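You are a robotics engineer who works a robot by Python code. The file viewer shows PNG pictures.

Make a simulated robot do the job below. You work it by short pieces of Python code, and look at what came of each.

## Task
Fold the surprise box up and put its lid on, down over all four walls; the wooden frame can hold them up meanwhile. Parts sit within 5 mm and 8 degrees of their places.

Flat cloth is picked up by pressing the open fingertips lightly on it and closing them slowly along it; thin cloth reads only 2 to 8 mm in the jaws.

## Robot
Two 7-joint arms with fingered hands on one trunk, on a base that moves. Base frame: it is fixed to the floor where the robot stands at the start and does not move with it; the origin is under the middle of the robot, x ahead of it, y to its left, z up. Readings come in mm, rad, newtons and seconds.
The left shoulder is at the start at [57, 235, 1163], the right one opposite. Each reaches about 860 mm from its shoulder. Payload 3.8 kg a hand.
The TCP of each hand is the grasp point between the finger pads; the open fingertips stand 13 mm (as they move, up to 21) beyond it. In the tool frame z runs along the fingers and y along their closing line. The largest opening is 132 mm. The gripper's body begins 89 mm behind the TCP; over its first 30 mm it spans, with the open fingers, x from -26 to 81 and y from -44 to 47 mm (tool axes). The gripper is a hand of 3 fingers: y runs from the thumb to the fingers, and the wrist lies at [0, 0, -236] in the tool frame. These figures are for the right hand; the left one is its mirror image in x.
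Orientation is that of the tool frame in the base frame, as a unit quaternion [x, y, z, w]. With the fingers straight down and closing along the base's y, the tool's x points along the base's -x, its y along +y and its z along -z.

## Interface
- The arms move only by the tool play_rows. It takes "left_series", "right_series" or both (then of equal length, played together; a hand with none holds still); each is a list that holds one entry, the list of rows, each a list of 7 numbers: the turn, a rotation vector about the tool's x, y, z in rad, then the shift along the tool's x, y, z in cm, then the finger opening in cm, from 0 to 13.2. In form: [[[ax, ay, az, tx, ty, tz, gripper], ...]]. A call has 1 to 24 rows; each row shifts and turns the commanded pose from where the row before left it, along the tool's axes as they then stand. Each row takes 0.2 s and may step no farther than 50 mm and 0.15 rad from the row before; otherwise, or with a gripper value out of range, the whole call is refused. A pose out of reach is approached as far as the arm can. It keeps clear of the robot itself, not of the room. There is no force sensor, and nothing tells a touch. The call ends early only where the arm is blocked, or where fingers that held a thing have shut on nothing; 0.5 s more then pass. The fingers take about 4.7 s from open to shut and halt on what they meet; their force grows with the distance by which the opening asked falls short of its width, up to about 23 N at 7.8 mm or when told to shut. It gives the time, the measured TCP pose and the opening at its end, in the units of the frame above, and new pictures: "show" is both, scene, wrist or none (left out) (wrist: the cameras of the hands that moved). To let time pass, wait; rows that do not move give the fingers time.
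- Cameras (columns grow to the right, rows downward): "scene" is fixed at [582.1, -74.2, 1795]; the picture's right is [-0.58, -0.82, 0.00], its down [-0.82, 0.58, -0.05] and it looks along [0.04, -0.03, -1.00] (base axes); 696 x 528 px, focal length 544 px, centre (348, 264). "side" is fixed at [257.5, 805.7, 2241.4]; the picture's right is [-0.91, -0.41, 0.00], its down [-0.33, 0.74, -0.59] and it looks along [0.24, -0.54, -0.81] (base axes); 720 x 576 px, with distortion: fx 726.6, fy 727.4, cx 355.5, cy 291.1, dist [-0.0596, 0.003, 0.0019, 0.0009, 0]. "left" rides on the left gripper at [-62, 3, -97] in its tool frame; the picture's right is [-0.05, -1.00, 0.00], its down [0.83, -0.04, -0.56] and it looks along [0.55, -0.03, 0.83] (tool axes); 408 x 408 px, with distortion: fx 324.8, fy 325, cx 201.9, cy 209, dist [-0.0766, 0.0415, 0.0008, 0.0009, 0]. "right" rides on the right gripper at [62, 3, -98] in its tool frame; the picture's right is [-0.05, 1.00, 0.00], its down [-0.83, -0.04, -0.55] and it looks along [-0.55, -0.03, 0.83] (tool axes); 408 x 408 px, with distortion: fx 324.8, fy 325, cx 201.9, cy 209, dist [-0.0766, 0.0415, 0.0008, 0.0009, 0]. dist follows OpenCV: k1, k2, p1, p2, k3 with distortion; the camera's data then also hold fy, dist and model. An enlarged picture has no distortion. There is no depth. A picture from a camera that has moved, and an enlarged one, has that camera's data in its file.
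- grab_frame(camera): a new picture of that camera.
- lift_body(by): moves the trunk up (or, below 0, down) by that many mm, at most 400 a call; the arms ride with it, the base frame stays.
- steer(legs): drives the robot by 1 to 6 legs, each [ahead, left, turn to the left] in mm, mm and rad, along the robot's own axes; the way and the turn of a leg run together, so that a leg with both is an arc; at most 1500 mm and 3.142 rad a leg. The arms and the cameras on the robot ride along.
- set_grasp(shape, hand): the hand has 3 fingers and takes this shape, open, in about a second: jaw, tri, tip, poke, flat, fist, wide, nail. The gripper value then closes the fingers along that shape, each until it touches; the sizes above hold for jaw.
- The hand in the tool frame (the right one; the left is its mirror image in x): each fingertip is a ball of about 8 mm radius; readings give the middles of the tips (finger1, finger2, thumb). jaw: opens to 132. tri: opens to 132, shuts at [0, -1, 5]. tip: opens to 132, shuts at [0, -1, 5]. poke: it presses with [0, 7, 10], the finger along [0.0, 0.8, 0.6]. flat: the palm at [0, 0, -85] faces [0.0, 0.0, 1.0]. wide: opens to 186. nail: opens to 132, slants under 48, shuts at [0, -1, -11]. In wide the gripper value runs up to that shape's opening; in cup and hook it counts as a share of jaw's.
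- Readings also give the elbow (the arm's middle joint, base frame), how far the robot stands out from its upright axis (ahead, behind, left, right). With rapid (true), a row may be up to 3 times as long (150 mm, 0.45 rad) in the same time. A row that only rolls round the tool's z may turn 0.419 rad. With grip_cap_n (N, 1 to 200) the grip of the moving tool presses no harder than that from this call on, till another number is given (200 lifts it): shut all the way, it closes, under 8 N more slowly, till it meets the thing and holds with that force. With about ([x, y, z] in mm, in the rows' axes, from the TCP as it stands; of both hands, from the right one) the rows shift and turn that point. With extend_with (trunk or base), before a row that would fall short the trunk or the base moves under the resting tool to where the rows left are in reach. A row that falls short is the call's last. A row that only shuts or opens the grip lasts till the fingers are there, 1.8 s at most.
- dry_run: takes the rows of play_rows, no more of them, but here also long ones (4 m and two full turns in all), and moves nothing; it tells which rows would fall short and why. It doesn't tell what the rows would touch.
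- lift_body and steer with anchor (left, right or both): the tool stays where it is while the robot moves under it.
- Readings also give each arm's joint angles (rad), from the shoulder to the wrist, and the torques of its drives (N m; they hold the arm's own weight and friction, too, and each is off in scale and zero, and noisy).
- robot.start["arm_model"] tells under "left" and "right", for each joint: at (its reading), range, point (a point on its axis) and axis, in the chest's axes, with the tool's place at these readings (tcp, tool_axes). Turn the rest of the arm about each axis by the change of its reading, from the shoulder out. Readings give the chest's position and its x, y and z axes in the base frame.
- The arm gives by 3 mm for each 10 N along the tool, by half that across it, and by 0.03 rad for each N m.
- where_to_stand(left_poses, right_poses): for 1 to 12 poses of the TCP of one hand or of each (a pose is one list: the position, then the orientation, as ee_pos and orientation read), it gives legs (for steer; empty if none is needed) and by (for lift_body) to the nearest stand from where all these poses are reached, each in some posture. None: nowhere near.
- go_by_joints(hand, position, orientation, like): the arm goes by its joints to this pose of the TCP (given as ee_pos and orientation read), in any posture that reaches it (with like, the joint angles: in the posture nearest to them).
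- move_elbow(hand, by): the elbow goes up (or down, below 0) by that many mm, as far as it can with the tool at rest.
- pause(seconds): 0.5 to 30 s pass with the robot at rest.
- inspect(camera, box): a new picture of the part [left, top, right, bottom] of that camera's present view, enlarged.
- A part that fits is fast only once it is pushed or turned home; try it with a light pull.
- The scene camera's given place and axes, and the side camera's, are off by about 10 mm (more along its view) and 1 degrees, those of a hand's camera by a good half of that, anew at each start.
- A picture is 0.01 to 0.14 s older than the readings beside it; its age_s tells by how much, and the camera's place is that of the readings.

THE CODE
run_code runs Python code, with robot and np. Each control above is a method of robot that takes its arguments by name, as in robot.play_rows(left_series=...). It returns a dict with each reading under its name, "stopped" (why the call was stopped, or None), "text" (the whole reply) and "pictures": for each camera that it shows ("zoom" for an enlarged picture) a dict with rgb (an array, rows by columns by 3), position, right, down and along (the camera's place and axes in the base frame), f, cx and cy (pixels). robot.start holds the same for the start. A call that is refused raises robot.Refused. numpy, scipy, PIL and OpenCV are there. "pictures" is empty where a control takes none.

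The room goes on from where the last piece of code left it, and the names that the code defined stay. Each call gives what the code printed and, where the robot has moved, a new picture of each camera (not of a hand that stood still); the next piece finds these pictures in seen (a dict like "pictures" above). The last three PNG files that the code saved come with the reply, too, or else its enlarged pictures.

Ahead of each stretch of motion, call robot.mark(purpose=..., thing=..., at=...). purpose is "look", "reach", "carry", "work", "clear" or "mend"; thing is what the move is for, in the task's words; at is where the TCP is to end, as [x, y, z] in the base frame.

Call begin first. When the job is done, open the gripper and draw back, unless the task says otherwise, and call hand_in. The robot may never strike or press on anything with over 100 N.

Request:
begin()

```text
The code runs in /workdir/runs/start0.
time_s: 0.0
left_ee_pos: [434.9, 60.7, 999.5]
left_orientation: [0.001, 1.0, -0.001, 0.001]
left_grip_width: 131.9
left_shape: jaw
left_fingertips: [[-11.8, 74.3, 4.7], [11.6, 74.2, 4.9], [-0.2, -74.9, 4.4]]
left_joint angles: [1.944, 0.881, -1.323, 1.845, -1.351, 1.553, -0.183]
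left_joint torques: [18.82, 2.52, 6.34, -1.77, -0.15, 0.01, -0.03]
left_elbow: [351.5, 347.2, 1232.2]
right_ee_pos: [363.6, -247.0, 1019.8]
right_orientation: [0.0, 1.0, 0.0, 0.002]
right_grip_width: 131.9
right_shape: jaw
right_fingertips: [[11.9, 73.4, 5.0], [-12.6, 74.2, 4.9], [0.0, -74.8, 3.9]]
right_joint angles: [-0.201, 2.468, 0.599, 2.126, 2.243, -1.115, -0.744]
right_joint torques: [8.77, 2.62, 5.73, -2.27, 0.06, -0.06, -0.01]
right_elbow: [158.0, -435.7, 1366.8]
trunk travel left (down, up): [-444.0, 38.0]
robot x, y, heading: [2.8, 0.6, 0.002]
stands out: [522.0, 280.0, 407.0, 510.0]
chest position: [12.8, 0.6, 1148.2]
chest axes: [[0.9591, 0.0, -0.283], [0.0, 1.0, 0.0], [0.283, 0.0, 0.9591]]
at 0 s; pictures: scene, right, left, side
```

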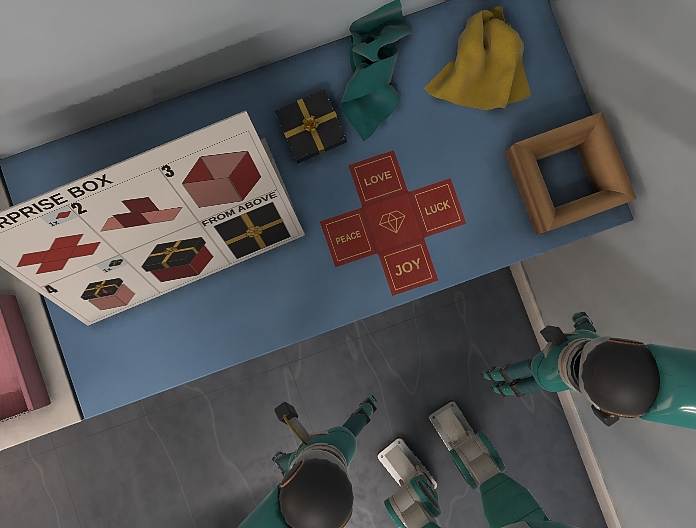

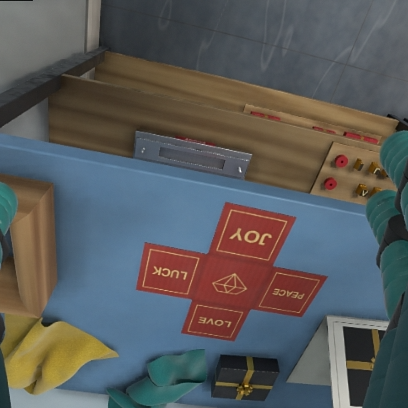

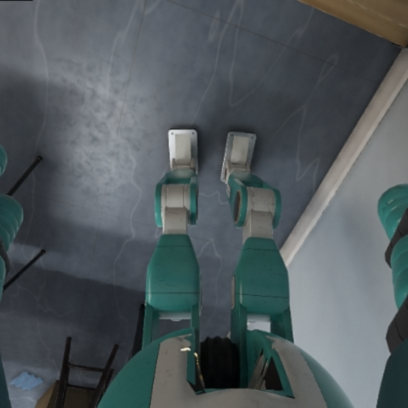

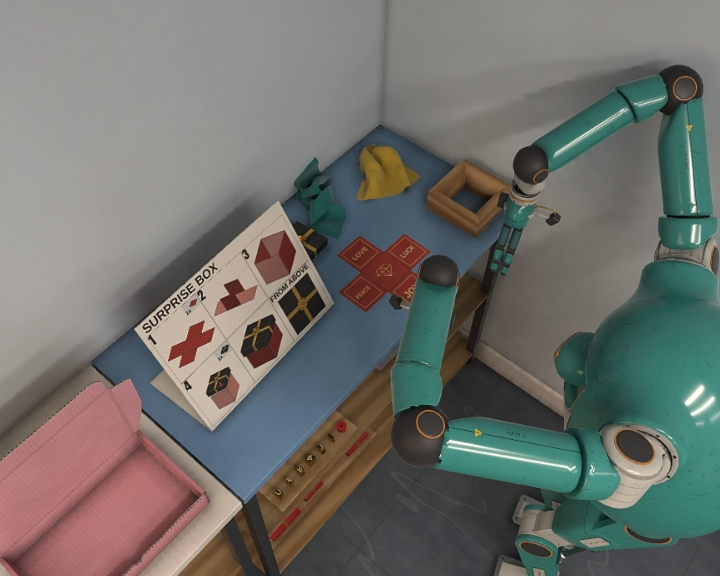

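```python
print(robot.start.keys())
print(robot.start['text'])
print(robot.start['arm_model'])
for k,v in robot.start['pictures'].items():
    print(k,{a:b for a,b in v.items() if a!='rgb'})
r1=robot.inspect(camera='scene',box=[0,100,320,340])
r2=robot.inspect(camera='scene',box=[490,95,650,245])
r3=robot.inspect(camera='scene',box=[305,140,480,305])
print(r1['text'])
print({a:b for a,b in r3['pictures']['zoom'].items() if a!='rgb'}, r3['pictures']['zoom']['rgb'].shape)
```

```text
dict_keys(['stopped', 'text', 'time_s', 'left_ee_pos', 'left_orientation', 'left_grip_width', 'left_shape', 'left_fingertips', 'left_joint angles', 'left_joint torques', 'left_elbow', 'right_ee_pos', 'right_orientation', 'right_grip_width', 'right_shape', 'right_fingertips', 'right_joint angles', 'right_joint torques', 'right_elbow', 'trunk travel left (down, up)', 'robot x, y, heading', 'stands out', 'chest position', 'chest axes', 'pictures', 'arm_model'])
time_s: 0.0
left_ee_pos: [434.9, 60.7, 999.5]
left_orientation: [0.001, 1.0, -0.001, 0.001]
left_grip_width: 131.9
left_shape: jaw
left_fingertips: [[-11.8, 74.3, 4.7], [11.6, 74.2, 4.9], [-0.2, -74.9, 4.4]]
left_joint angles: [1.944, 0.881, -1.323, 1.845, -1.351, 1.553, -0.183]
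left_joint torques: [18.82, 2.52, 6.34, -1.77, -0.15, 0.01, -0.03]
left_elbow: [351.5, 347.2, 1232.2]
right_ee_pos: [363.6, -247.0, 1019.8]
right_orientation: [0.0, 1.0, 0.0, 0.002]
right_grip_width: 131.9
right_shape: jaw
right_fingertips: [[11.9, 73.4, 5.0], [-12.6, 74.2, 4.9], [0.0, -74.8, 3.9]]
right_joint angles: [-0.201, 2.468, 0.599, 2.126, 2.243, -1.115, -0.744]
right_joint torques: [8.77, 2.62, 5.73, -2.27, 0.06, -0.06, -0.01]
right_elbow: [158.0, -435.7, 1366.8]
trunk travel left (down, up): [-444.0, 38.0]
robot x, y, heading: [2.8, 0.6, 0.002]
stands out: [522.0, 280.0, 407.0, 510.0]
chest position: [12.8, 0.6, 1148.2]
chest axes: [[0.9591, 0.0, -0.283], [0.0, 1.0, 0.0], [0.283, 0.0, 0.9591]]
{'left': {'at': [1.94412, 0.88174, -1.32261, 1.84516, -1.35054, 1.55387, -0.18361], 'range': [[-1.15192, 2.96706], [-0.40143, 2.56563], [-2.56563, 2.56563], [0.03491, 2.51327], [-2.86234, 2.86234], [-2.00713, 2.00713], [-3.00197, 3.00197]], 'point': [[20.0, 173.9, 0.0], [39.0, 234.7, 26.6], [114.2, 276.7, 70.5], [301.8, 348.3, 177.7], [344.4, 259.9, 195.3], [380.9, 61.0, 202.6], [396.5, 61.0, 149.8]], 'axis': [[0.0, -0.9553, -0.2955], [-0.3648, -0.2752, 0.8895], [-0.7779, -0.4349, -0.4535], [0.4793, 0.056, -0.8759], [-0.1804, 0.9829, -0.0358], [0.9429, 0.1832, 0.2782], [-0.2831, 0.0002, 0.9591]], 'slides': [False, False, False, False, False, False, False], 'tcp': [447.8, 60.9, -24.1], 'tool_axes': [[-0.9591, -0.0007, -0.2831], [-0.0006, 1.0, -0.0004], [0.2831, -0.0002, -0.9591]]}, 'right': {'at': [-0.20036, 2.4672, 0.59812, 2.12651, 2.24275, -1.11596, -0.74316], 'range': [[-1.15192, 2.96706], [-0.40143, 2.56563], [-2.56563, 2.56563], [0.03491, 2.51327], [-2.86234, 2.86234], [-2.00713, 2.00713], [-3.00197, 3.00197]], 'point': [[20.0, -173.9, 0.0], [15.9, -242.8, 0.4], [26.8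, -303.5, 74.9], [78.7, -433.7, 254.2], [163.0, -380.4, 252.8], [306.2, -246.6, 202.5], [321.8, -246.6, 149.7]], 'axis': [[0.0, -0.9553, 0.2955], [-0.98, 0.0588, 0.1901], [0.1117, -0.6278, 0.7703], [-0.4158, 0.6745, 0.61], [0.7078, 0.6612, -0.2487], [0.7058, -0.6768, 0.2091], [0.2839, -0.0001, -0.9588]], 'slides': [False, False, False, False, False, False, False], 'tcp': [373.3, -246.7, -24.1], 'tool_axes': [[-0.9588, 0.0002, -0.2839], [0.0003, 1.0, -0.0001], [0.2839, -0.0001, -0.9588]]}}
scene {'position': array([ 582.1,  -74.2, 1795. ]), 'right': array([-0.577 , -0.8168,  0.    ]), 'down': array([-0.8157,  0.5762, -0.0505]), 'along': array([ 0.0413, -0.0292, -0.9987]), 'f': 544.0, 'cx': 348.0, 'cy': 264.0, 'age_s': 0.052}
right {'position': array([ 300.5, -244.3, 1116.6]), 'right': array([5.170e-02, 9.986e-01, 7.000e-04]), 'down': array([ 0.8305, -0.0433,  0.5553]), 'along': array([ 0.5546, -0.0281, -0.8316]), 'f': 324.8, 'cx': 201.9, 'cy': 209.0, 'fy': 325.0, 'dist': array([-0.0766,  0.0415,  0.0008,  0.0009,  0.    ]), 'model': 'radial', 'age_s': 0.046}
left {'position': array([ 496.2,   64.5, 1096.4]), 'right': array([ 5.330e-02, -9.986e-01,  1.000e-04]), 'down': array([-0.8292, -0.0442,  0.5571]), 'along': array([-0.5564, -0.0298, -0.8305]), 'f': 324.8, 'cx': 201.9, 'cy': 209.0, 'fy': 325.0, 'dist': array([-0.0766,  0.0415,  0.0008,  0.0009,  0.    ]), 'model': 'radial', 'age_s': 0.044}
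side {'position': array([ 257.5,  805.7, 2241.4]), 'right': array([-0.9116, -0.411 ,  0.    ]), 'down': array([-0.3321,  0.7366, -0.5893]), 'along': array([ 0.2422, -0.5372, -0.8079]), 'f': 726.6, 'cx': 355.5, 'cy': 291.1, 'fy': 727.4, 'dist': array([-0.0596,  0.003 ,  0.0019,  0.0009,  0.    ]), 'model': 'radial', 'age_s': 0.063}
2.18 times; it has an f, cx and cy of its own
{'position': array([ 582.1,  -74.2, 1795. ]), 'right': array([-0.577 , -0.8168,  0.    ]), 'down': array([-0.8157,  0.5762, -0.0505]), 'along': array([ 0.0413, -0.0292, -0.9987]), 'f': 1740.8, 'cx': 205.6, 'cy': 396.8, 'age_s': 0.052} (528, 696, 3)
at 0 s; pictures: 002_zoom.png, 003_zoom.png, 004_zoom.png
```

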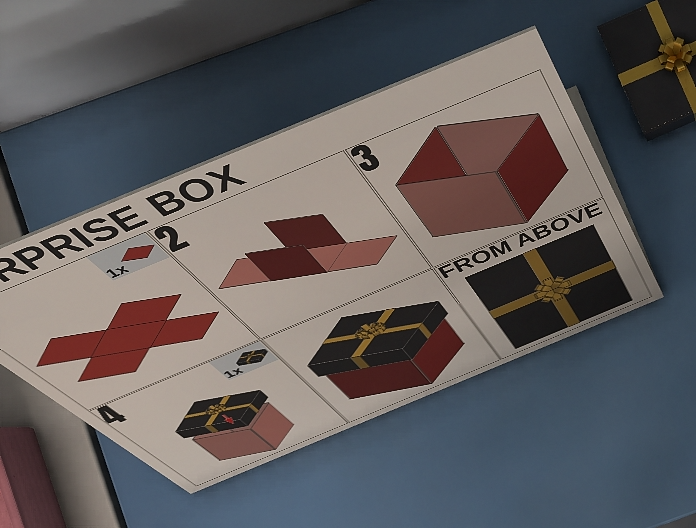

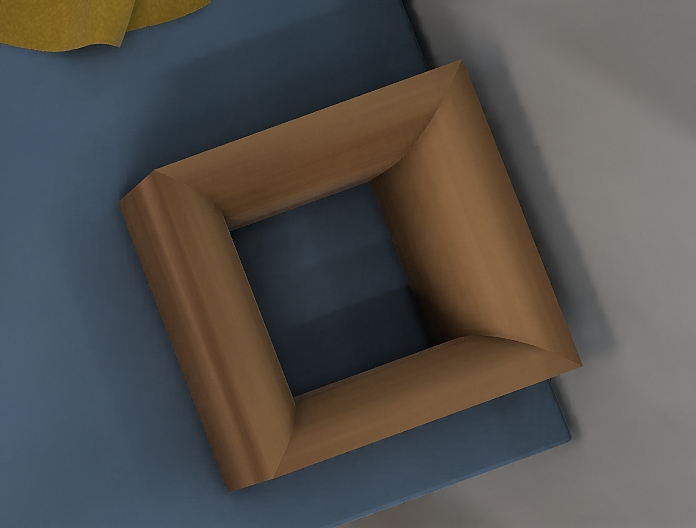

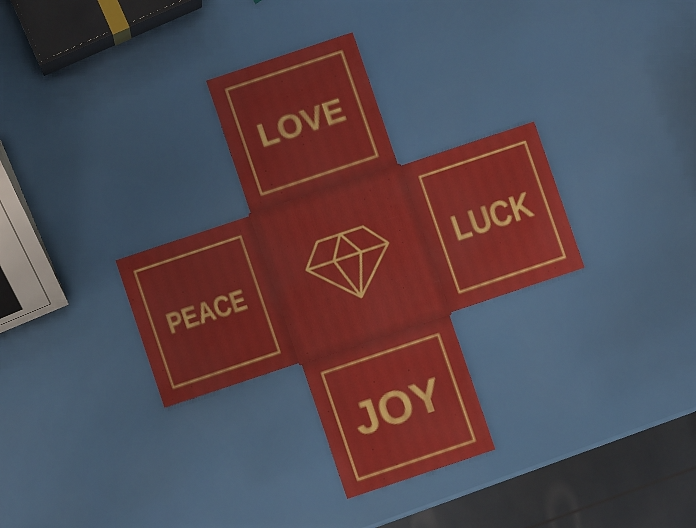

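```python
Z={}
Z['sc_frame']=r2['pictures']['zoom'];Z['sc_blank']=r3['pictures']['zoom']
Z['si_frame']=robot.inspect(camera='side',box=[410,145,530,245])['pictures']['zoom']
Z['si_blank']=robot.inspect(camera='side',box=[325,220,445,320])['pictures']['zoom']
Z['sc_lid']=robot.inspect(camera='scene',box=[255,80,371,170])['pictures']['zoom']
```

```text
at 0 s; pictures: 005_zoom.png, 006_zoom.png, 007_zoom.png
```

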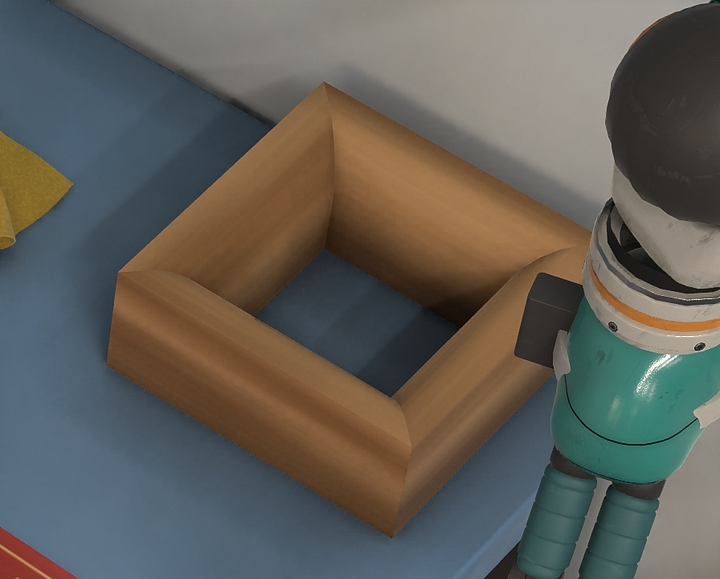

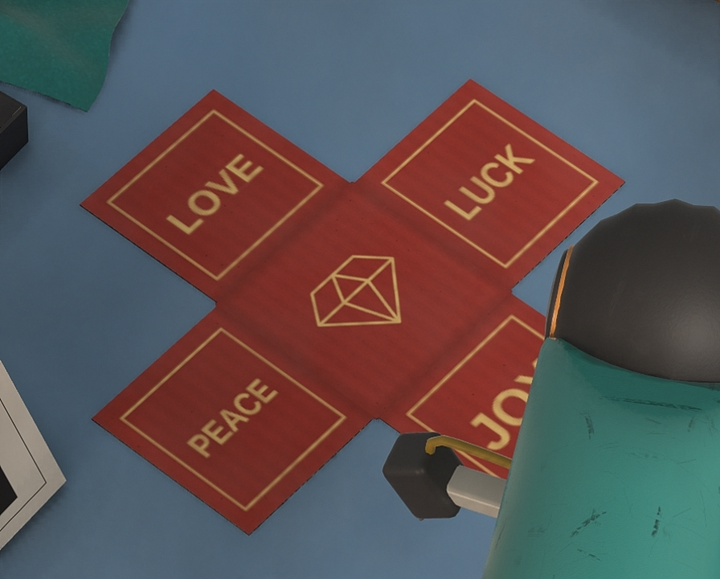

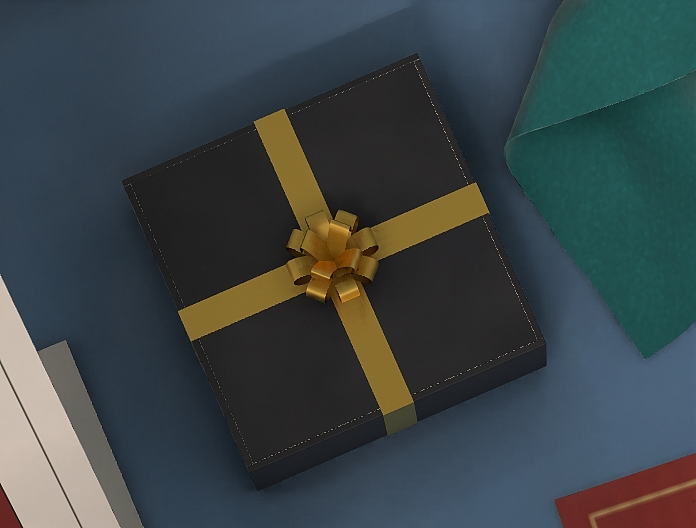

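```python
Z['r_blank']=robot.inspect(camera='right',box=[125,170,335,380])['pictures']['zoom']
Z['r_lid']=robot.inspect(camera='right',box=[200,325,290,408])['pictures']['zoom']
Z['r_frame']=robot.inspect(camera='right',box=[0,130,200,330])['pictures']['zoom']
```

```text
at 0 s; pictures: 008_zoom.png, 009_zoom.png, 010_zoom.png
```

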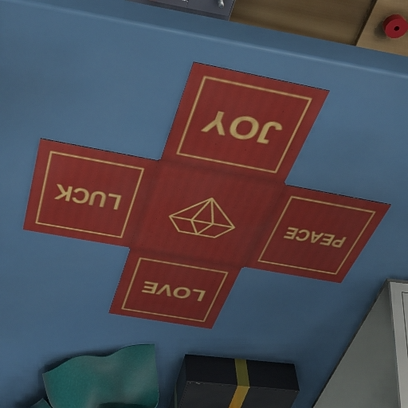

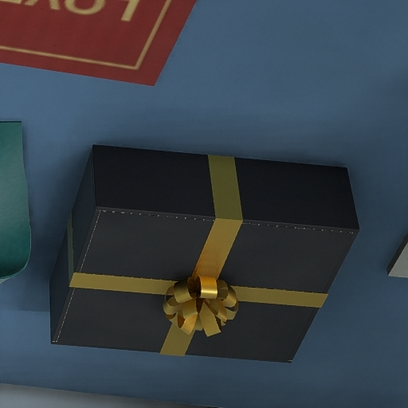

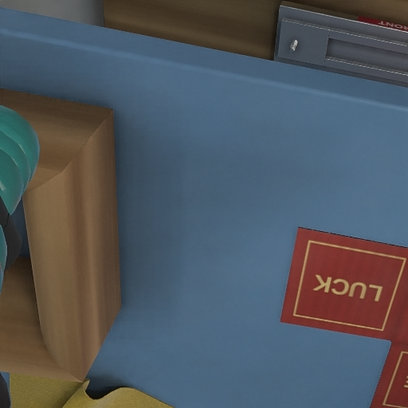

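```python
import cv2
from PIL import Image
from scipy.spatial.transform import Rotation as Rot
from scipy.optimize import least_squares
np.set_printoptions(precision=2,suppress=True,linewidth=150)
def camR(c): return np.array([c['right'],c['down'],c['along']]).T
def ray(c,uv):
    fy=c.get('fy',c['f'])
    if 'dist' in c and c['dist'] is not None:
        K=np.array([[c['f'],0,c['cx']],[0,fy,c['cy']],[0,0,1]])
        xy=cv2.undistortPoints(np.array([[uv]],float),K,np.array(c['dist']))[0,0]
    else: xy=[(uv[0]-c['cx'])/c['f'],(uv[1]-c['cy'])/fy]
    d=camR(c)@np.array([xy[0],xy[1],1]);return np.array(c['position'],float),d/np.linalg.norm(d)
def proj(c,P):
    P=np.atleast_2d(P).astype(float)
    q=(P-c['position'])@camR(c);fy=c.get('fy',c['f'])
    K=np.array([[c['f'],0,c['cx']],[0,fy,c['cy']],[0,0,1]])
    d=np.array(c['dist']) if c.get('dist') is not None else np.zeros(5)
    return cv2.projectPoints(q,np.zeros(3),np.zeros(3),K,d)[0][:,0]
def onz(c,uv,z):
    o,d=ray(c,uv);return o+d*(z-o[2])/d[2]
def tri(obs):
    A=np.zeros((3,3));b=np.zeros(3)
    rs=[ray(c,uv) for c,uv in obs]
    for o,d in rs:
        M=np.eye(3)-np.outer(d,d);A+=M;b+=M@o
    p=np.linalg.solve(A,b)
    return p,[round(float(np.linalg.norm(np.cross(p-o,d))),1) for o,d in rs]
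for k,v in Z.items(): print(k,{a:b for a,b in v.items() if a!='rgb'},v['rgb'].shape)
# blank corners
B={'love_l':((207,80),(80,205),(211,328)),
'love_r':((353,32),(214,89),(109,312)),
'luck_t':((534,122),(470,79),(23,229)),
'luck_b':((584,267),(625,181),(41,139)),
'joy_r':((495,449),None,(194,62)),
'joy_l':((347,498),None,(329,91)),
'peace_b':((164,407),(249,534),(390,204)),
'peace_t':((116,260),(92,418),(341,282))}
for k,(a,b,c) in B.items():
    o=[(Z['sc_blank'],a),(Z['r_blank'],c)]
    print(k,tri(o), tri([o[0],(Z['si_blank'],b)]) if b else None, tri([o[1],(Z['si_blank'],b)]) if b else None)
```

```text
sc_frame {'position': array([ 582.1,  -74.2, 1795. ]), 'right': array([-0.58, -0.82,  0.  ]), 'down': array([-0.82,  0.58, -0.05]), 'along': array([ 0.04, -0.03, -1.  ]), 'f': 1914.9, 'cx': -433.4, 'cy': 594.9, 'age_s': 0.052} (528, 696, 3)
sc_blank {'position': array([ 582.1,  -74.2, 1795. ]), 'right': array([-0.58, -0.82,  0.  ]), 'down': array([-0.82,  0.58, -0.05]), 'along': array([ 0.04, -0.03, -1.  ]), 'f': 1740.8, 'cx': 205.6, 'cy': 396.8, 'age_s': 0.052} (528, 696, 3)
si_frame {'position': array([ 257.5,  805.7, 2241.4]), 'right': array([-0.91, -0.41,  0.  ]), 'down': array([-0.33,  0.74, -0.59]), 'along': array([ 0.24, -0.54, -0.81]), 'f': 4165.8, 'cx': -299.6, 'cy': 842.5, 'age_s': 0.063} (579, 720, 3)
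si_blank {'position': array([ 257.5,  805.7, 2241.4]), 'right': array([-0.91, -0.41,  0.  ]), 'down': array([-0.33,  0.74, -0.59]), 'along': array([ 0.24, -0.54, -0.81]), 'f': 4200.7, 'cx': 189.2, 'cy': 411.4, 'age_s': 0.063} (579, 720, 3)
sc_lid {'position': array([ 582.1,  -74.2, 1795. ]), 'right': array([-0.58, -0.82,  0.  ]), 'down': array([-0.82,  0.58, -0.05]), 'along': array([ 0.04, -0.03, -1.  ]), 'f': 3191.5, 'cx': 553.3, 'cy': 1079.5, 'age_s': 0.052} (528, 696, 3)
r_blank {'position': array([ 300.5, -244.3, 1116.6]), 'right': array([0.05, 1.  , 0.  ]), 'down': array([ 0.83, -0.04,  0.56]), 'along': array([ 0.55, -0.03, -0.83]), 'f': 616.1, 'cx': 149.2, 'cy': 75.2, 'age_s': 0.046} (408, 408, 3)
r_lid {'position': array([ 300.5, -244.3, 1116.6]), 'right': array([0.05, 1.  , 0.  ]), 'down': array([ 0.83, -0.04,  0.56]), 'along': array([ 0.55, -0.03, -0.83]), 'f': 1436.3, 'cx': 8.9, 'cy': -505.5, 'age_s': 0.046} (408, 408, 3)
r_frame {'position': array([ 300.5, -244.3, 1116.6]), 'right': array([0.05, 1.  , 0.  ]), 'down': array([ 0.83, -0.04,  0.56]), 'along': array([ 0.55, -0.03, -0.83]), 'f': 641.6, 'cx': 411.6, 'cy': 161.3, 'age_s': 0.046} (408, 408, 3)
love_l (array([ 773.26, -212.83,  798.85]), [3.0, 3.0]) (array([ 763.88, -203.69,  844.09]), [0.1, 0.1]) (array([ 771.39, -221.1 ,  808.24]), [7.8, 7.8])
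love_r (array([ 747.02, -297.97,  798.78]), [2.8, 2.8]) (array([ 738.23, -284.87,  845.98]), [0.8, 0.8]) (array([ 745.73, -305.49,  807.77]), [8.1, 8.1])
luck_t (array([ 643.45, -352.64,  799.67]), [2.8, 2.8]) (array([ 639.83, -338.17,  843.  ]), [1.2, 1.2]) (array([ 644.6 , -359.76,  806.49]), [7.4, 7.4])
luck_b (array([ 558.72, -326.77,  799.46]), [2.6, 2.6]) (array([ 558.45, -314.55,  839.73]), [1.4, 1.4]) (array([ 559.19, -332.55,  808.4 ]), [7.2, 7.2])
joy_r (array([ 503.99, -224.34,  797.53]), [2.9, 2.9]) None None
joy_l (array([ 530.63, -138.83,  796.42]), [3.1, 3.1]) None None
peace_b (array([633.85, -83.41, 796.55]), [3.3, 3.3]) (array([630.29, -80.2 , 839.95]), [0.1, 0.1]) (array([632.37, -93.98, 808.39]), [7.6, 7.6])
peace_t (array([ 718.51, -109.35,  798.23]), [2.8, 2.8]) (array([ 711.78, -105.19,  842.24]), [0.3, 0.3]) (array([ 716.39, -119.11,  809.14]), [8.1, 8.1])
at 0 s; pictures: none, as the robot has not moved
```

```python
S0=robot.start
def pose(st,h): return np.array(st[h+'_ee_pos'],float),Rot.from_quat(st[h+'_orientation']).as_matrix()
def tips(st,h):
    p,R=pose(st,h);return p+np.array(st[h+'_fingertips'])@R.T
P0=S0['pictures']
for h in ['left','right']:
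    print(h,tips(S0,h));print(proj(P0['scene'],tips(S0,h)),proj(P0['side'],tips(S0,h)))
Z['sc_rh']=robot.inspect(camera='scene',box=[470,300,610,405])['pictures']['zoom']
Z['sc_lh']=robot.inspect(camera='scene',box=[260,380,400,485])['pictures']['zoom']
Z['si_rh']=robot.inspect(camera='side',box=[450,200,570,296])['pictures']['zoom']
def save(c,name,pts=None,gain=1.5,col=(255,0,0)):
    im=np.clip(c['rgb'].astype(float)*gain,0,255).astype(np.uint8).copy()
    if pts is not None:
        for u,v in proj(c,pts): cv2.circle(im,(int(round(u)),int(round(v))),2,col,-1)
    Image.fromarray(im).save(name)
save(Z['sc_rh'],'a.png',tips(S0,'right'),2);save(Z['sc_lh'],'b.png',tips(S0,'left'),2);save(Z['si_rh'],'c.png',tips(S0,'right'),2)
```

```text
left [[446.86 134.97 994.68]
 [423.46 134.91 994.43]
 [434.96 -14.21 995.25]]
[[283.89 451.36]
 [293.2  464.71]
 [372.69 398.11]] [[408.46 382.55]
 [419.66 386.95]
 [440.89 325.99]]
right [[ 351.72 -173.6  1014.75]
 [ 376.22 -172.8  1014.95]
 [ 363.62 -321.8  1015.9 ]]
[[498.76 383.73]
 [488.2  369.87]
 [578.07 316.48]] [[504.58 277.12]
 [493.47 273.56]
 [519.28 227.  ]]
at 0 s; pictures: a.png, b.png, c.png
```

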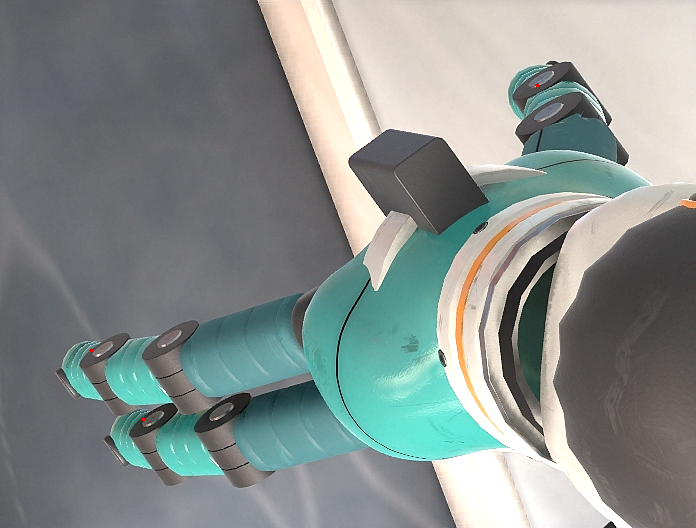

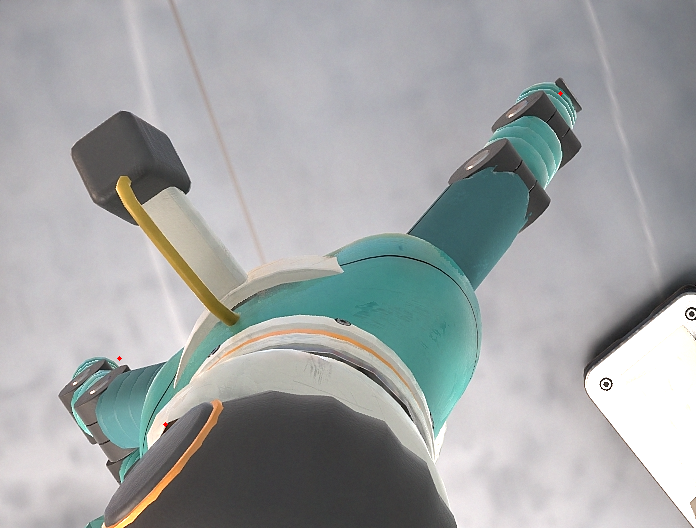

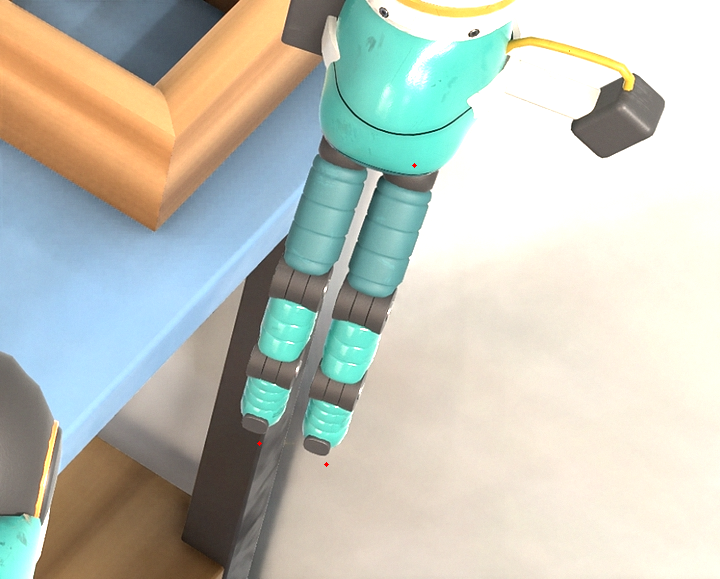

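```python
def corr(c,d):
    c=dict(c);R=camR(c);U,_,V=np.linalg.svd(R);R=U@V
    c['position']=np.array(c['position'])+R@d[:3]
    R=R@Rot.from_rotvec(d[3:]).as_matrix()
    c['right'],c['down'],c['along']=R.T
    return c
def L(c,yaw,a,b,z): return np.array([c[0]+a*np.cos(yaw)-b*np.sin(yaw),c[1]+a*np.sin(yaw)+b*np.cos(yaw),z])
names=['zt','bx','by','byaw','bw','bl','fx','fy','fyaw','fo','fi','fh','lx','ly','lyaw','ls','lh']
x0=dict(zt=800,bx=638,by=-218,byaw=-.3,bw=45,bl=127,fx=520,fy=-520,fyaw=-.25,fo=80,fi=48,fh=55,lx=850,ly=-200,lyaw=-.2,ls=49,lh=30)
def pt(p,k):
    o,a,b=k[:3]
    if o=='B':
        m={1:p['bw'],2:p['bl']}
        return L((p['bx'],p['by']),p['byaw'],np.sign(a)*m[abs(a)],np.sign(b)*m[abs(b)],p['zt']+1)
    if o=='Ft': return L((p['fx'],p['fy']),p['fyaw'],a*p['fo'],b*p['fo'],p['zt']+p['fh'])
    if o=='Fb': return L((p['fx'],p['fy']),p['fyaw'],a*p['fo'],b*p['fo'],p['zt'])
    if o=='Fi': return L((p['fx'],p['fy']),p['fyaw'],a*p['fi'],b*p['fi'],p['zt'])
    if o=='Lt': return L((p['lx'],p['ly']),p['lyaw'],a*p['ls'],b*p['ls'],p['zt']+p['lh'])
    if o=='Lb': return L((p['lx'],p['ly']),p['lyaw'],a*p['ls'],b*p['ls'],p['zt'])
    if o=='K': return a
kb={'love_l':(2,1),'love_r':(2,-1),'luck_t':(1,-2),'luck_b':(-1,-2),'joy_r':(-2,-1),'joy_l':(-2,1),'peace_b':(-1,2),'peace_t':(1,2)}
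OBS=[]
for k,(a,b,c) in B.items():
    key=('B',)+kb[k]
    OBS.append(('scene','sc_blank',key,a,1))
    if b: OBS.append(('side','si_blank',key,b,1))
    OBS.append(('right','r_blank',key,c,1))
OBS+=[('scene','sc_frame',('Ft',1,1),(155,169),1),('scene','sc_frame',('Ft',1,-1),(462,59),1),('scene','sc_frame',('Ft',-1,-1),(582,365),1),('scene','sc_frame',('Ft',-1,1),(273,479),2),
('scene','sc_frame',('Fb',1,1),(120,202),1),('scene','sc_frame',('Fb',-1,1),(230,491),1),('scene','sc_frame',('Fi',1,-1),(372,181),2),
('side','si_frame',('Ft',1,1),(118,272),1),('side','si_frame',('Ft',1,-1),(324,81),1),('side','si_frame',('Ft',-1,1),(412,446),2),('side','si_frame',('Fb',1,1),(107,364),1),('side','si_frame',('Fb',-1,1),(393,539),1),('side','si_frame',('Fi',1,-1),(326,248),1.5),
('right','r_frame',('Fb',-1,1),(114,108),1.5),('right','r_frame',('Fb',1,1),(121,308),2),('right','r_frame',('Ft',1,1),(82,381),2),
('scene','sc_lid',('Lt',1,1),(122,181),1),('scene','sc_lid',('Lt',1,-1),(417,53),1),('scene','sc_lid',('Lt',-1,-1),(546,341),1),('scene','sc_lid',('Lt',-1,1),(249,468),2),('scene','sc_lid',('Lb',-1,1),(257,490),1.5),('scene','sc_lid',('Lb',-1,-1),(546,366),1.5),
('right','r_lid',('Lb',-1,-1),(93,145),1),('right','r_lid',('Lb',-1,1),(347,167),1),('right','r_lid',('Lt',-1,1),(359,229),1),('right','r_lid',('Lt',-1,-1),(96,207),1),('right','r_lid',('Lt',1,-1),(51,343),1),('right','r_lid',('Lt',1,1),(292,362),1)]
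tr=tips(S0,'right');tl=tips(S0,'left')
OBS+=[('scene','sc_rh',('K',tr[0],0),(130,436),5),('scene','sc_rh',('K',tr[1],0),(81,367),5),('scene','sc_lh',('K',tl[2],0),(553,106),5),
('side','si_rh',('K',tr[0],0),(322,428),5),('side','si_rh',('K',tr[1],0),(260,407),5)]
cams=['scene','side','right','left']
sig={'scene':[7,7,12,.012,.012,.012],'side':[7,7,12,.012,.012,.012],'right':[4,4,4,.007,.007,.007],'left':[4,4,4,.007,.007,.007]}
def fit():
    global PAR,CD
    def res(x):
        p=dict(zip(names,x));n=len(names);d={c:x[n+6*i:n+6*i+6] for i,c in enumerate(cams)}
        cc={}
        r=[]
        for c,z,k,uv,s in OBS:
            if z not in cc: cc[z]=corr(Z[z],d[c])
            r+=list((proj(cc[z],pt(p,k))[0]-uv)/s)
        for c in cams: r+=list(d[c]/sig[c])
        return np.array(r)
    s=least_squares(res,np.r_[[x0[k] for k in names],np.zeros(24)],x_scale='jac')
    sd=np.sqrt(np.diag(np.linalg.inv(s.jac.T@s.jac)));n=len(names)
    PAR=dict(zip(names,s.x));CD={c:s.x[n+6*i:n+6*i+6] for i,c in enumerate(cams)}
    print('; '.join(f'{k} {PAR[k]:.3f}±{sd[i]:.3f}' for i,k in enumerate(names)))
    for c in cams: print(c,CD[c][:3],np.degrees(CD[c][3:]))
    print('rms',np.sqrt(np.mean(s.fun**2)))
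    for i,o in enumerate(OBS):
        if np.abs(s.fun[2*i:2*i+2]).max()>2: print(o[1],o[2],s.fun[2*i:2*i+2])
fit()
sc=corr(P0['scene'],CD['scene'])
for uv in [(82,419),(634,219),(549,0),(0,160),(440,3),(304,236),(88,325)]: print(uv,onz(sc,uv,PAR['zt']))
for uv in [(510,266),(604,527)]: print('floor',uv,onz(sc,uv,0))
```

```text
zt 796.461±3.126; bx 639.765±1.818; by -220.730±1.660; byaw -0.295±0.004; bw 44.479±0.296; bl 126.833±0.776; fx 526.289±1.992; fy -522.035±2.878; fyaw -0.270±0.004; fo 81.281±0.516; fi 46.882±0.635; fh 62.254±0.653; lx 870.074±3.132; ly -198.962±2.284; lyaw -0.201±0.005; ls 49.724±0.327; lh 24.584±0.368
scene [6.3  0.68 3.61] [ 0.3  -0.17  0.06]
side [ -1.68   4.59 -17.02] [-0.43 -0.02 -0.6 ]
right [1.2  2.93 0.92] [ 0.41 -0.07 -0.02]
left [0. 0. 0.] [0. 0. 0.]
rms 0.5017171737942525
(82, 419) [673.93 445.17 796.46]
(634, 219) [ 389.17 -585.46  796.46]
(549, 0) [ 812.68 -704.54  796.46]
(0, 160) [1155.98  306.52  796.46]
(440, 3) [ 926.61 -534.1   796.46]
(304, 236) [713.99 -72.54 796.46]
(88, 325) [808.17 342.41 796.46]
floor (510, 266) [ 349.18 -564.3     0.  ]
floor (604, 527) [-500.91 -314.57    0.  ]
at 0 s; pictures: none, as the robot has not moved
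```

```python
Z['sc_w1']=robot.inspect(camera='scene',box=[470,180,696,350])['pictures']['zoom']
Z['si_w1']=robot.inspect(camera='side',box=[320,60,520,220])['pictures']['zoom']
Z['si_w2']=robot.inspect(camera='side',box=[430,290,590,418])['pictures']['zoom']
save(Z['sc_w1'],'a.png');save(Z['si_w1'],'b.png');save(Z['si_w2'],'c.png')
```

```text
at 0 s; pictures: a.png, b.png, c.png
```

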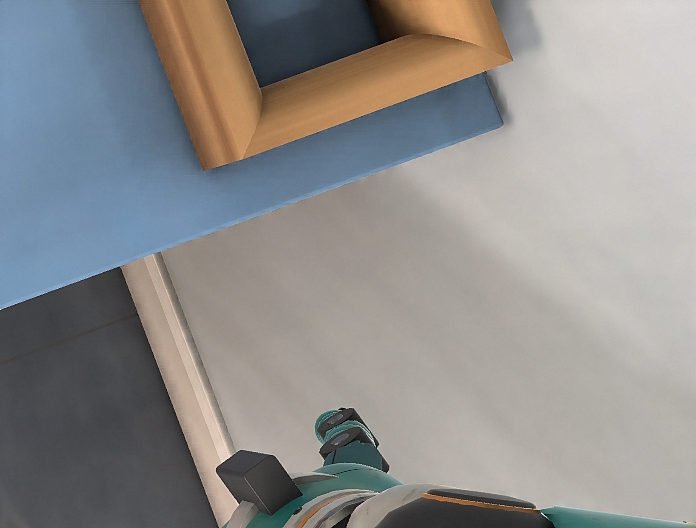

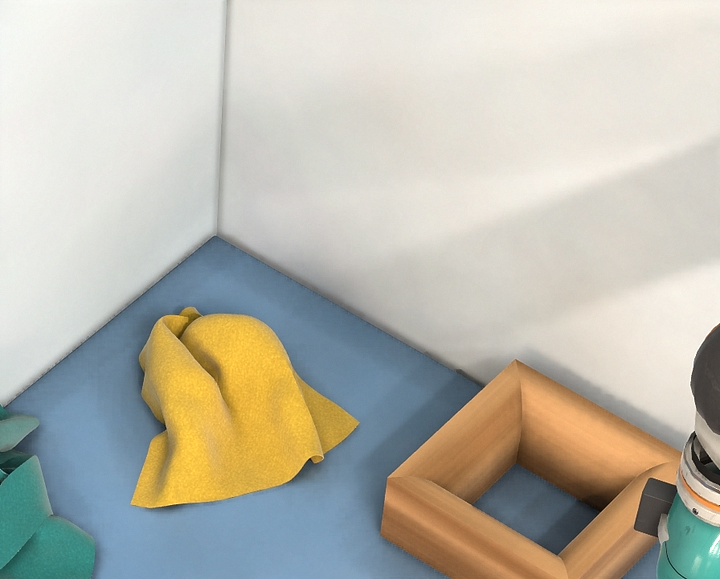

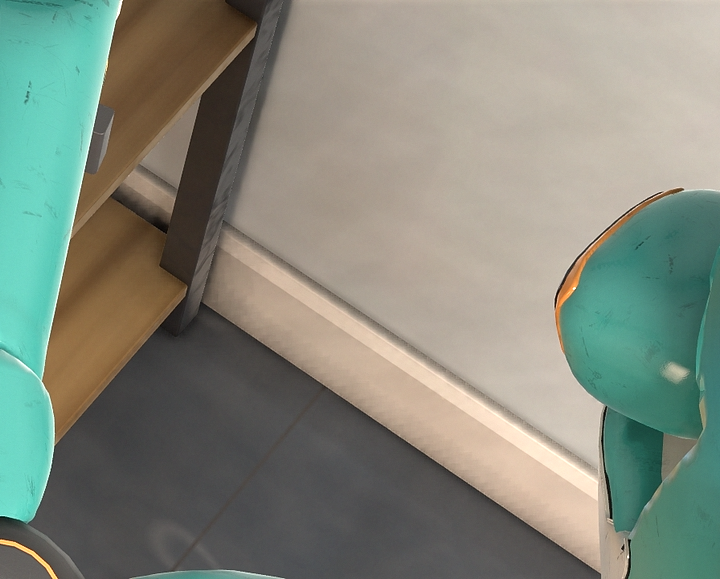

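```python
Z['r_w1']=robot.inspect(camera='right',box=[0,0,200,200])['pictures']['zoom']
Z['l_w1']=robot.inspect(camera='left',box=[128,0,408,280])['pictures']['zoom']
Z['si_t']=robot.inspect(camera='side',box=[200,340,480,564])['pictures']['zoom']
save(Z['r_w1'],'a.png');save(Z['l_w1'],'b.png');save(Z['si_t'],'c.png')
```

```text
at 0 s; pictures: a.png, b.png, c.png
```

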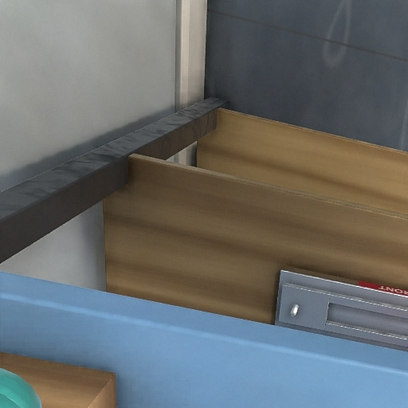

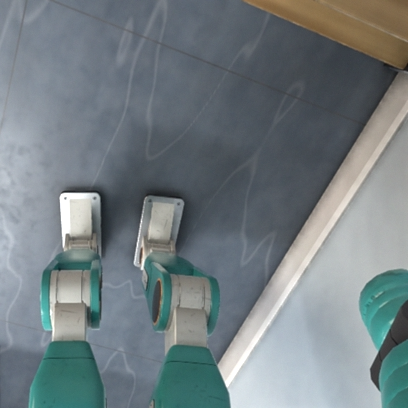

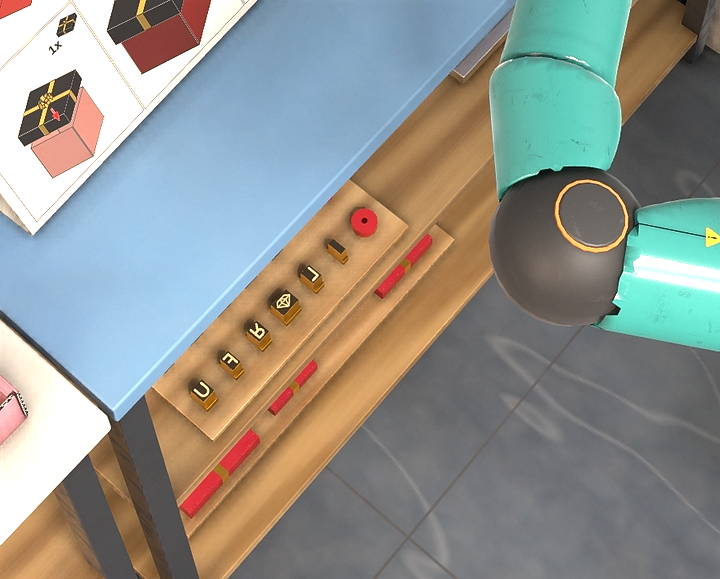

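```python
TY=-0.270
U=np.array([np.cos(TY),np.sin(TY),0]);V=np.array([-np.sin(TY),np.cos(TY),0]);W=np.array([0,0,1.])
TR=np.array([U,V,W]).T
def T(p): return np.array(p)@TR
def Bs(t): return TR@np.array(t,float)
camof={'sc':'scene','si':'side','r':'right','l':'left'}
def C(k): return corr(Z[k],CD[camof[k.split('_')[0]]])
zt=PAR['zt']
print('blank',T([PAR['bx'],PAR['by'],zt]),'frame',T([PAR['fx'],PAR['fy'],zt]),'lid',T([PAR['lx'],PAR['ly'],zt]))
for k,uvs,z in [('sc_w1',[(120,267),(219,527)],0),('si_w2',[(203,302),(598,576)],0),('r_w1',[(206,2),(204,98)],0),('l_w1',[(398,73),(218,362)],0),('sc_w1',[(503,126),(0,308),(486,72)],zt),('si_w1',[(216,235),(485,385),(5,403)],zt)]:
    print(k,[T(onz(C(k),uv,z)) for uv in uvs])
for z in [60,80,100,120]:
    print(z,T(onz(C('sc_w1'),(161,252),z)),T(onz(C('si_w2'),(226,221),z)),T(onz(C('r_w1'),(175,108),z)))
print('shadow edge / thickness',[T(onz(C('r_w1'),uv,z)) for uv,z in [((0,272),zt-25),((407,349),zt-25),((0,294),zt),((407,371),zt)]])
for h in ['left','right']: print(h,T(S0[h+'_ee_pos']),T(S0[h+'_elbow']))
```

```text
blank [675.46 -42.09 796.46] frame [ 646.46 -362.74  796.46] lid [891.62  40.32 796.46]
sc_w1 [array([ 488.27, -447.53,    0.  ]), array([ 194.51, -448.31,    0.  ])]
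si_w2 [array([ 544.33, -443.48,    0.  ]), array([ 177.08, -439.64,    0.  ])]
r_w1 [array([ 417.14, -448.72,    0.  ]), array([ 545.25, -446.38,    0.  ])]
l_w1 [array([ 533.24, -441.3 ,    0.  ]), array([-329.49, -437.91,    0.  ])]
sc_w1 [array([ 529.59, -458.48,  796.46]), array([ 529.6 , -138.31,  796.46]), array([ 563.26, -460.84,  796.46])]
si_w1 [array([1032.39, -459.4 ,  796.46]), array([ 760.53, -462.12,  796.46]), array([1035.43, -200.5 ,  796.46])]
60 [ 491.44 -475.3    60.  ] [ 559.24 -482.31   60.  ] [ 558.16 -472.52   60.  ]
80 [ 492.44 -468.91   80.  ] [ 554.38 -470.1    80.  ] [ 554.36 -466.48   80.  ]
100 [ 493.44 -462.52  100.  ] [ 549.51 -457.88  100.  ] [ 550.57 -460.45  100.  ]
120 [ 494.44 -456.12  120.  ] [ 544.64 -445.66  120.  ] [ 546.77 -454.42  120.  ]
shadow edge / thickness [array([ 529.14, -352.48,  771.46]), array([ 526.54, -119.03,  771.46]), array([ 529.46, -339.68,  796.46]), array([ 527.95, -118.56,  796.46])]
left [402.95 174.5  999.5 ] [ 246.16  428.38 1232.2 ]
right [ 416.31 -141.07 1019.8 ] [ 268.49 -377.77 1366.8 ]
at 0 s; pictures: none, as the robot has not moved
```

```python
AM=S0['arm_model']
def chest(st): return np.array(st['chest position'],float),np.array(st['chest axes'],float).T
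def fk(h,q,st):
    m=AM[h];pts=[np.array(p,float) for p in m['point']];ax=[np.array(a,float) for a in m['axis']]
    R=np.eye(3);t=np.zeros(3);P=[];A=[]
    for i in range(7):
        p=R@pts[i]+t;a=R@ax[i];a/=np.linalg.norm(a);P.append(p);A.append(a)
        Ri=Rot.from_rotvec(a*(q[i]-m['at'][i])).as_matrix()
        R=Ri@R;t=Ri@(t-p)+p
    cp,cR=chest(st)
    return cp+cR@(R@np.array(m['tcp'])+t),cR@R@np.array(m['tool_axes']).T,np.array(P)@cR.T+cp,np.array(A)@cR.T
for h in ['left','right']:
    p,R,P,A=fk(h,S0[h+'_joint angles'],S0);print(p,R,T(P))
def RT(z,y):
    z=Bs(z);z/=np.linalg.norm(z);y=Bs(y);y=y-z*(y@z);y/=np.linalg.norm(y);return np.array([np.cross(y,z),y,z]).T
def row(p0,R0,p1,R1,g): return list(Rot.from_matrix(R0.T@R1).as_rotvec())+list(R0.T@(p1-p0)/10)+[g/10]
pr,Rr=pose(S0,'right');pl,Rl=pose(S0,'left')
d=robot.dry_run(right_series=[[row(pr,Rr,Bs([675,-42,815]),RT([0,0,-1],[0,1,0]),20)]]);print(d)
d=robot.dry_run(left_series=[[row(pl,Rl,Bs([505,-30,797]),RT([1,-1,0],[0,0,1]),40)]]);print(d)
def PQ(p,R): return list(map(float,p))+list(map(float,Rot.from_matrix(R).as_quat()))
print(robot.where_to_stand(left_poses=[PQ(Bs([505,-30,797]),RT([1,-1,0],[0,0,1])),PQ(Bs([535,-350,865]),RT([1,-1,0],[0,0,1]))],right_poses=[PQ(Bs([675,-42,815]),RT([0,0,-1],[0,1,0])),PQ(Bs([646,-362,812]),RT([0,0,-1],[0,1,0]))]))
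print(robot.where_to_stand(right_poses=[PQ(Bs([892,40,815]),RT([0,0,-1],[0,1,0])),PQ(Bs([646,-362,872]),RT([0,0,-1],[0,1,0]))]))
```

```text
[435.47  61.17 998.11] [[-1. -0.  0.]
 [-0.  1. -0.]
 [-0. -0. -1.]] [[ -15.72  176.71 1142.54]
 [  -7.12  242.18 1162.67]
 [  63.21  305.16 1183.47]
 [ 246.86  430.13 1233.12]
 [ 314.59  357.12 1237.89]
 [ 403.29  175.28 1234.47]
 [ 403.32  175.27 1179.41]]
[ 364.29 -245.72 1019.51] [[-1. -0.  0.]
 [-0.  1.  0.]
 [-0.  0. -1.]] [[  77.05 -158.49 1142.54]
 [  91.73 -225.92 1144.09]
 [ 138.36 -275.93 1212.48]
 [ 270.04 -374.42 1369.81]
 [ 333.34 -301.57 1344.61]
 [ 416.26 -139.77 1255.83]
 [ 416.3  -139.73 1200.77]]
{'stopped': None, 'text': 'right hand would fall short: row 1 (row 1: joint 1, 2 at its end (1 is at the shoulder); short by 204.0 mm and 0.157 rad; another posture of the arm reaches the last pose; with extend_with the robot looks for a place from which the rows are in reach)\nright fingertips at the last pose, as now bent (base frame): [[647.0, -146.0, 809.0], [670.0, -152.0, 809.0], [619.0, -293.0, 810.0]]', 'right hand would fall short': 'row 1 (row 1: joint 1, 2 at its end (1 is at the shoulder); short by 204.0 mm and 0.157 rad; another posture of the arm reaches the last pose; with extend_with the robot looks for a place from which the rows are in reach)', 'right fingertips at the last pose, as now bent (base frame)': [[647.0, -146.0, 809.0], [670.0, -152.0, 809.0], [619.0, -293.0, 810.0]], 'pictures': {}}
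{'stopped': None, 'text': 'left hand would fall short: row 1 (row 1: joint 3, 5 at its end (1 is at the shoulder); short by 100.0 mm and 0.908 rad; another posture of the arm reaches the last pose; with extend_with the robot looks for a place from which the rows are in reach)\nleft fingertips at the last pose, as now bent (base frame): [[471.0, -173.0, 870.0], [492.0, -161.0, 870.0], [481.0, -166.0, 721.0]]', 'left hand would fall short': 'row 1 (row 1: joint 3, 5 at its end (1 is at the shoulder); short by 100.0 mm and 0.908 rad; another posture of the arm reaches the last pose; with extend_with the robot looks for a place from which the rows are in reach)', 'left fingertips at the last pose, as now bent (base frame)': [[471.0, -173.0, 870.0], [492.0, -161.0, 870.0], [481.0, -166.0, 721.0]], 'pictures': {}}
{'stopped': None, 'text': 'legs: [[150.0, -150.0, 0.0]]\nby: 0.0', 'legs': [[150.0, -150.0, 0.0]], 'by': 0.0, 'pictures': {}}
{'stopped': None, 'text': 'legs: [[225.0, 0.0, 0.0], [0.0, 0.0, 0.524]]\nby: -100.0', 'legs': [[225.0, 0.0, 0.0], [0.0, 0.0, 0.524]], 'by': -100.0, 'pictures': {}}
at 0 s; pictures: scene, side
```

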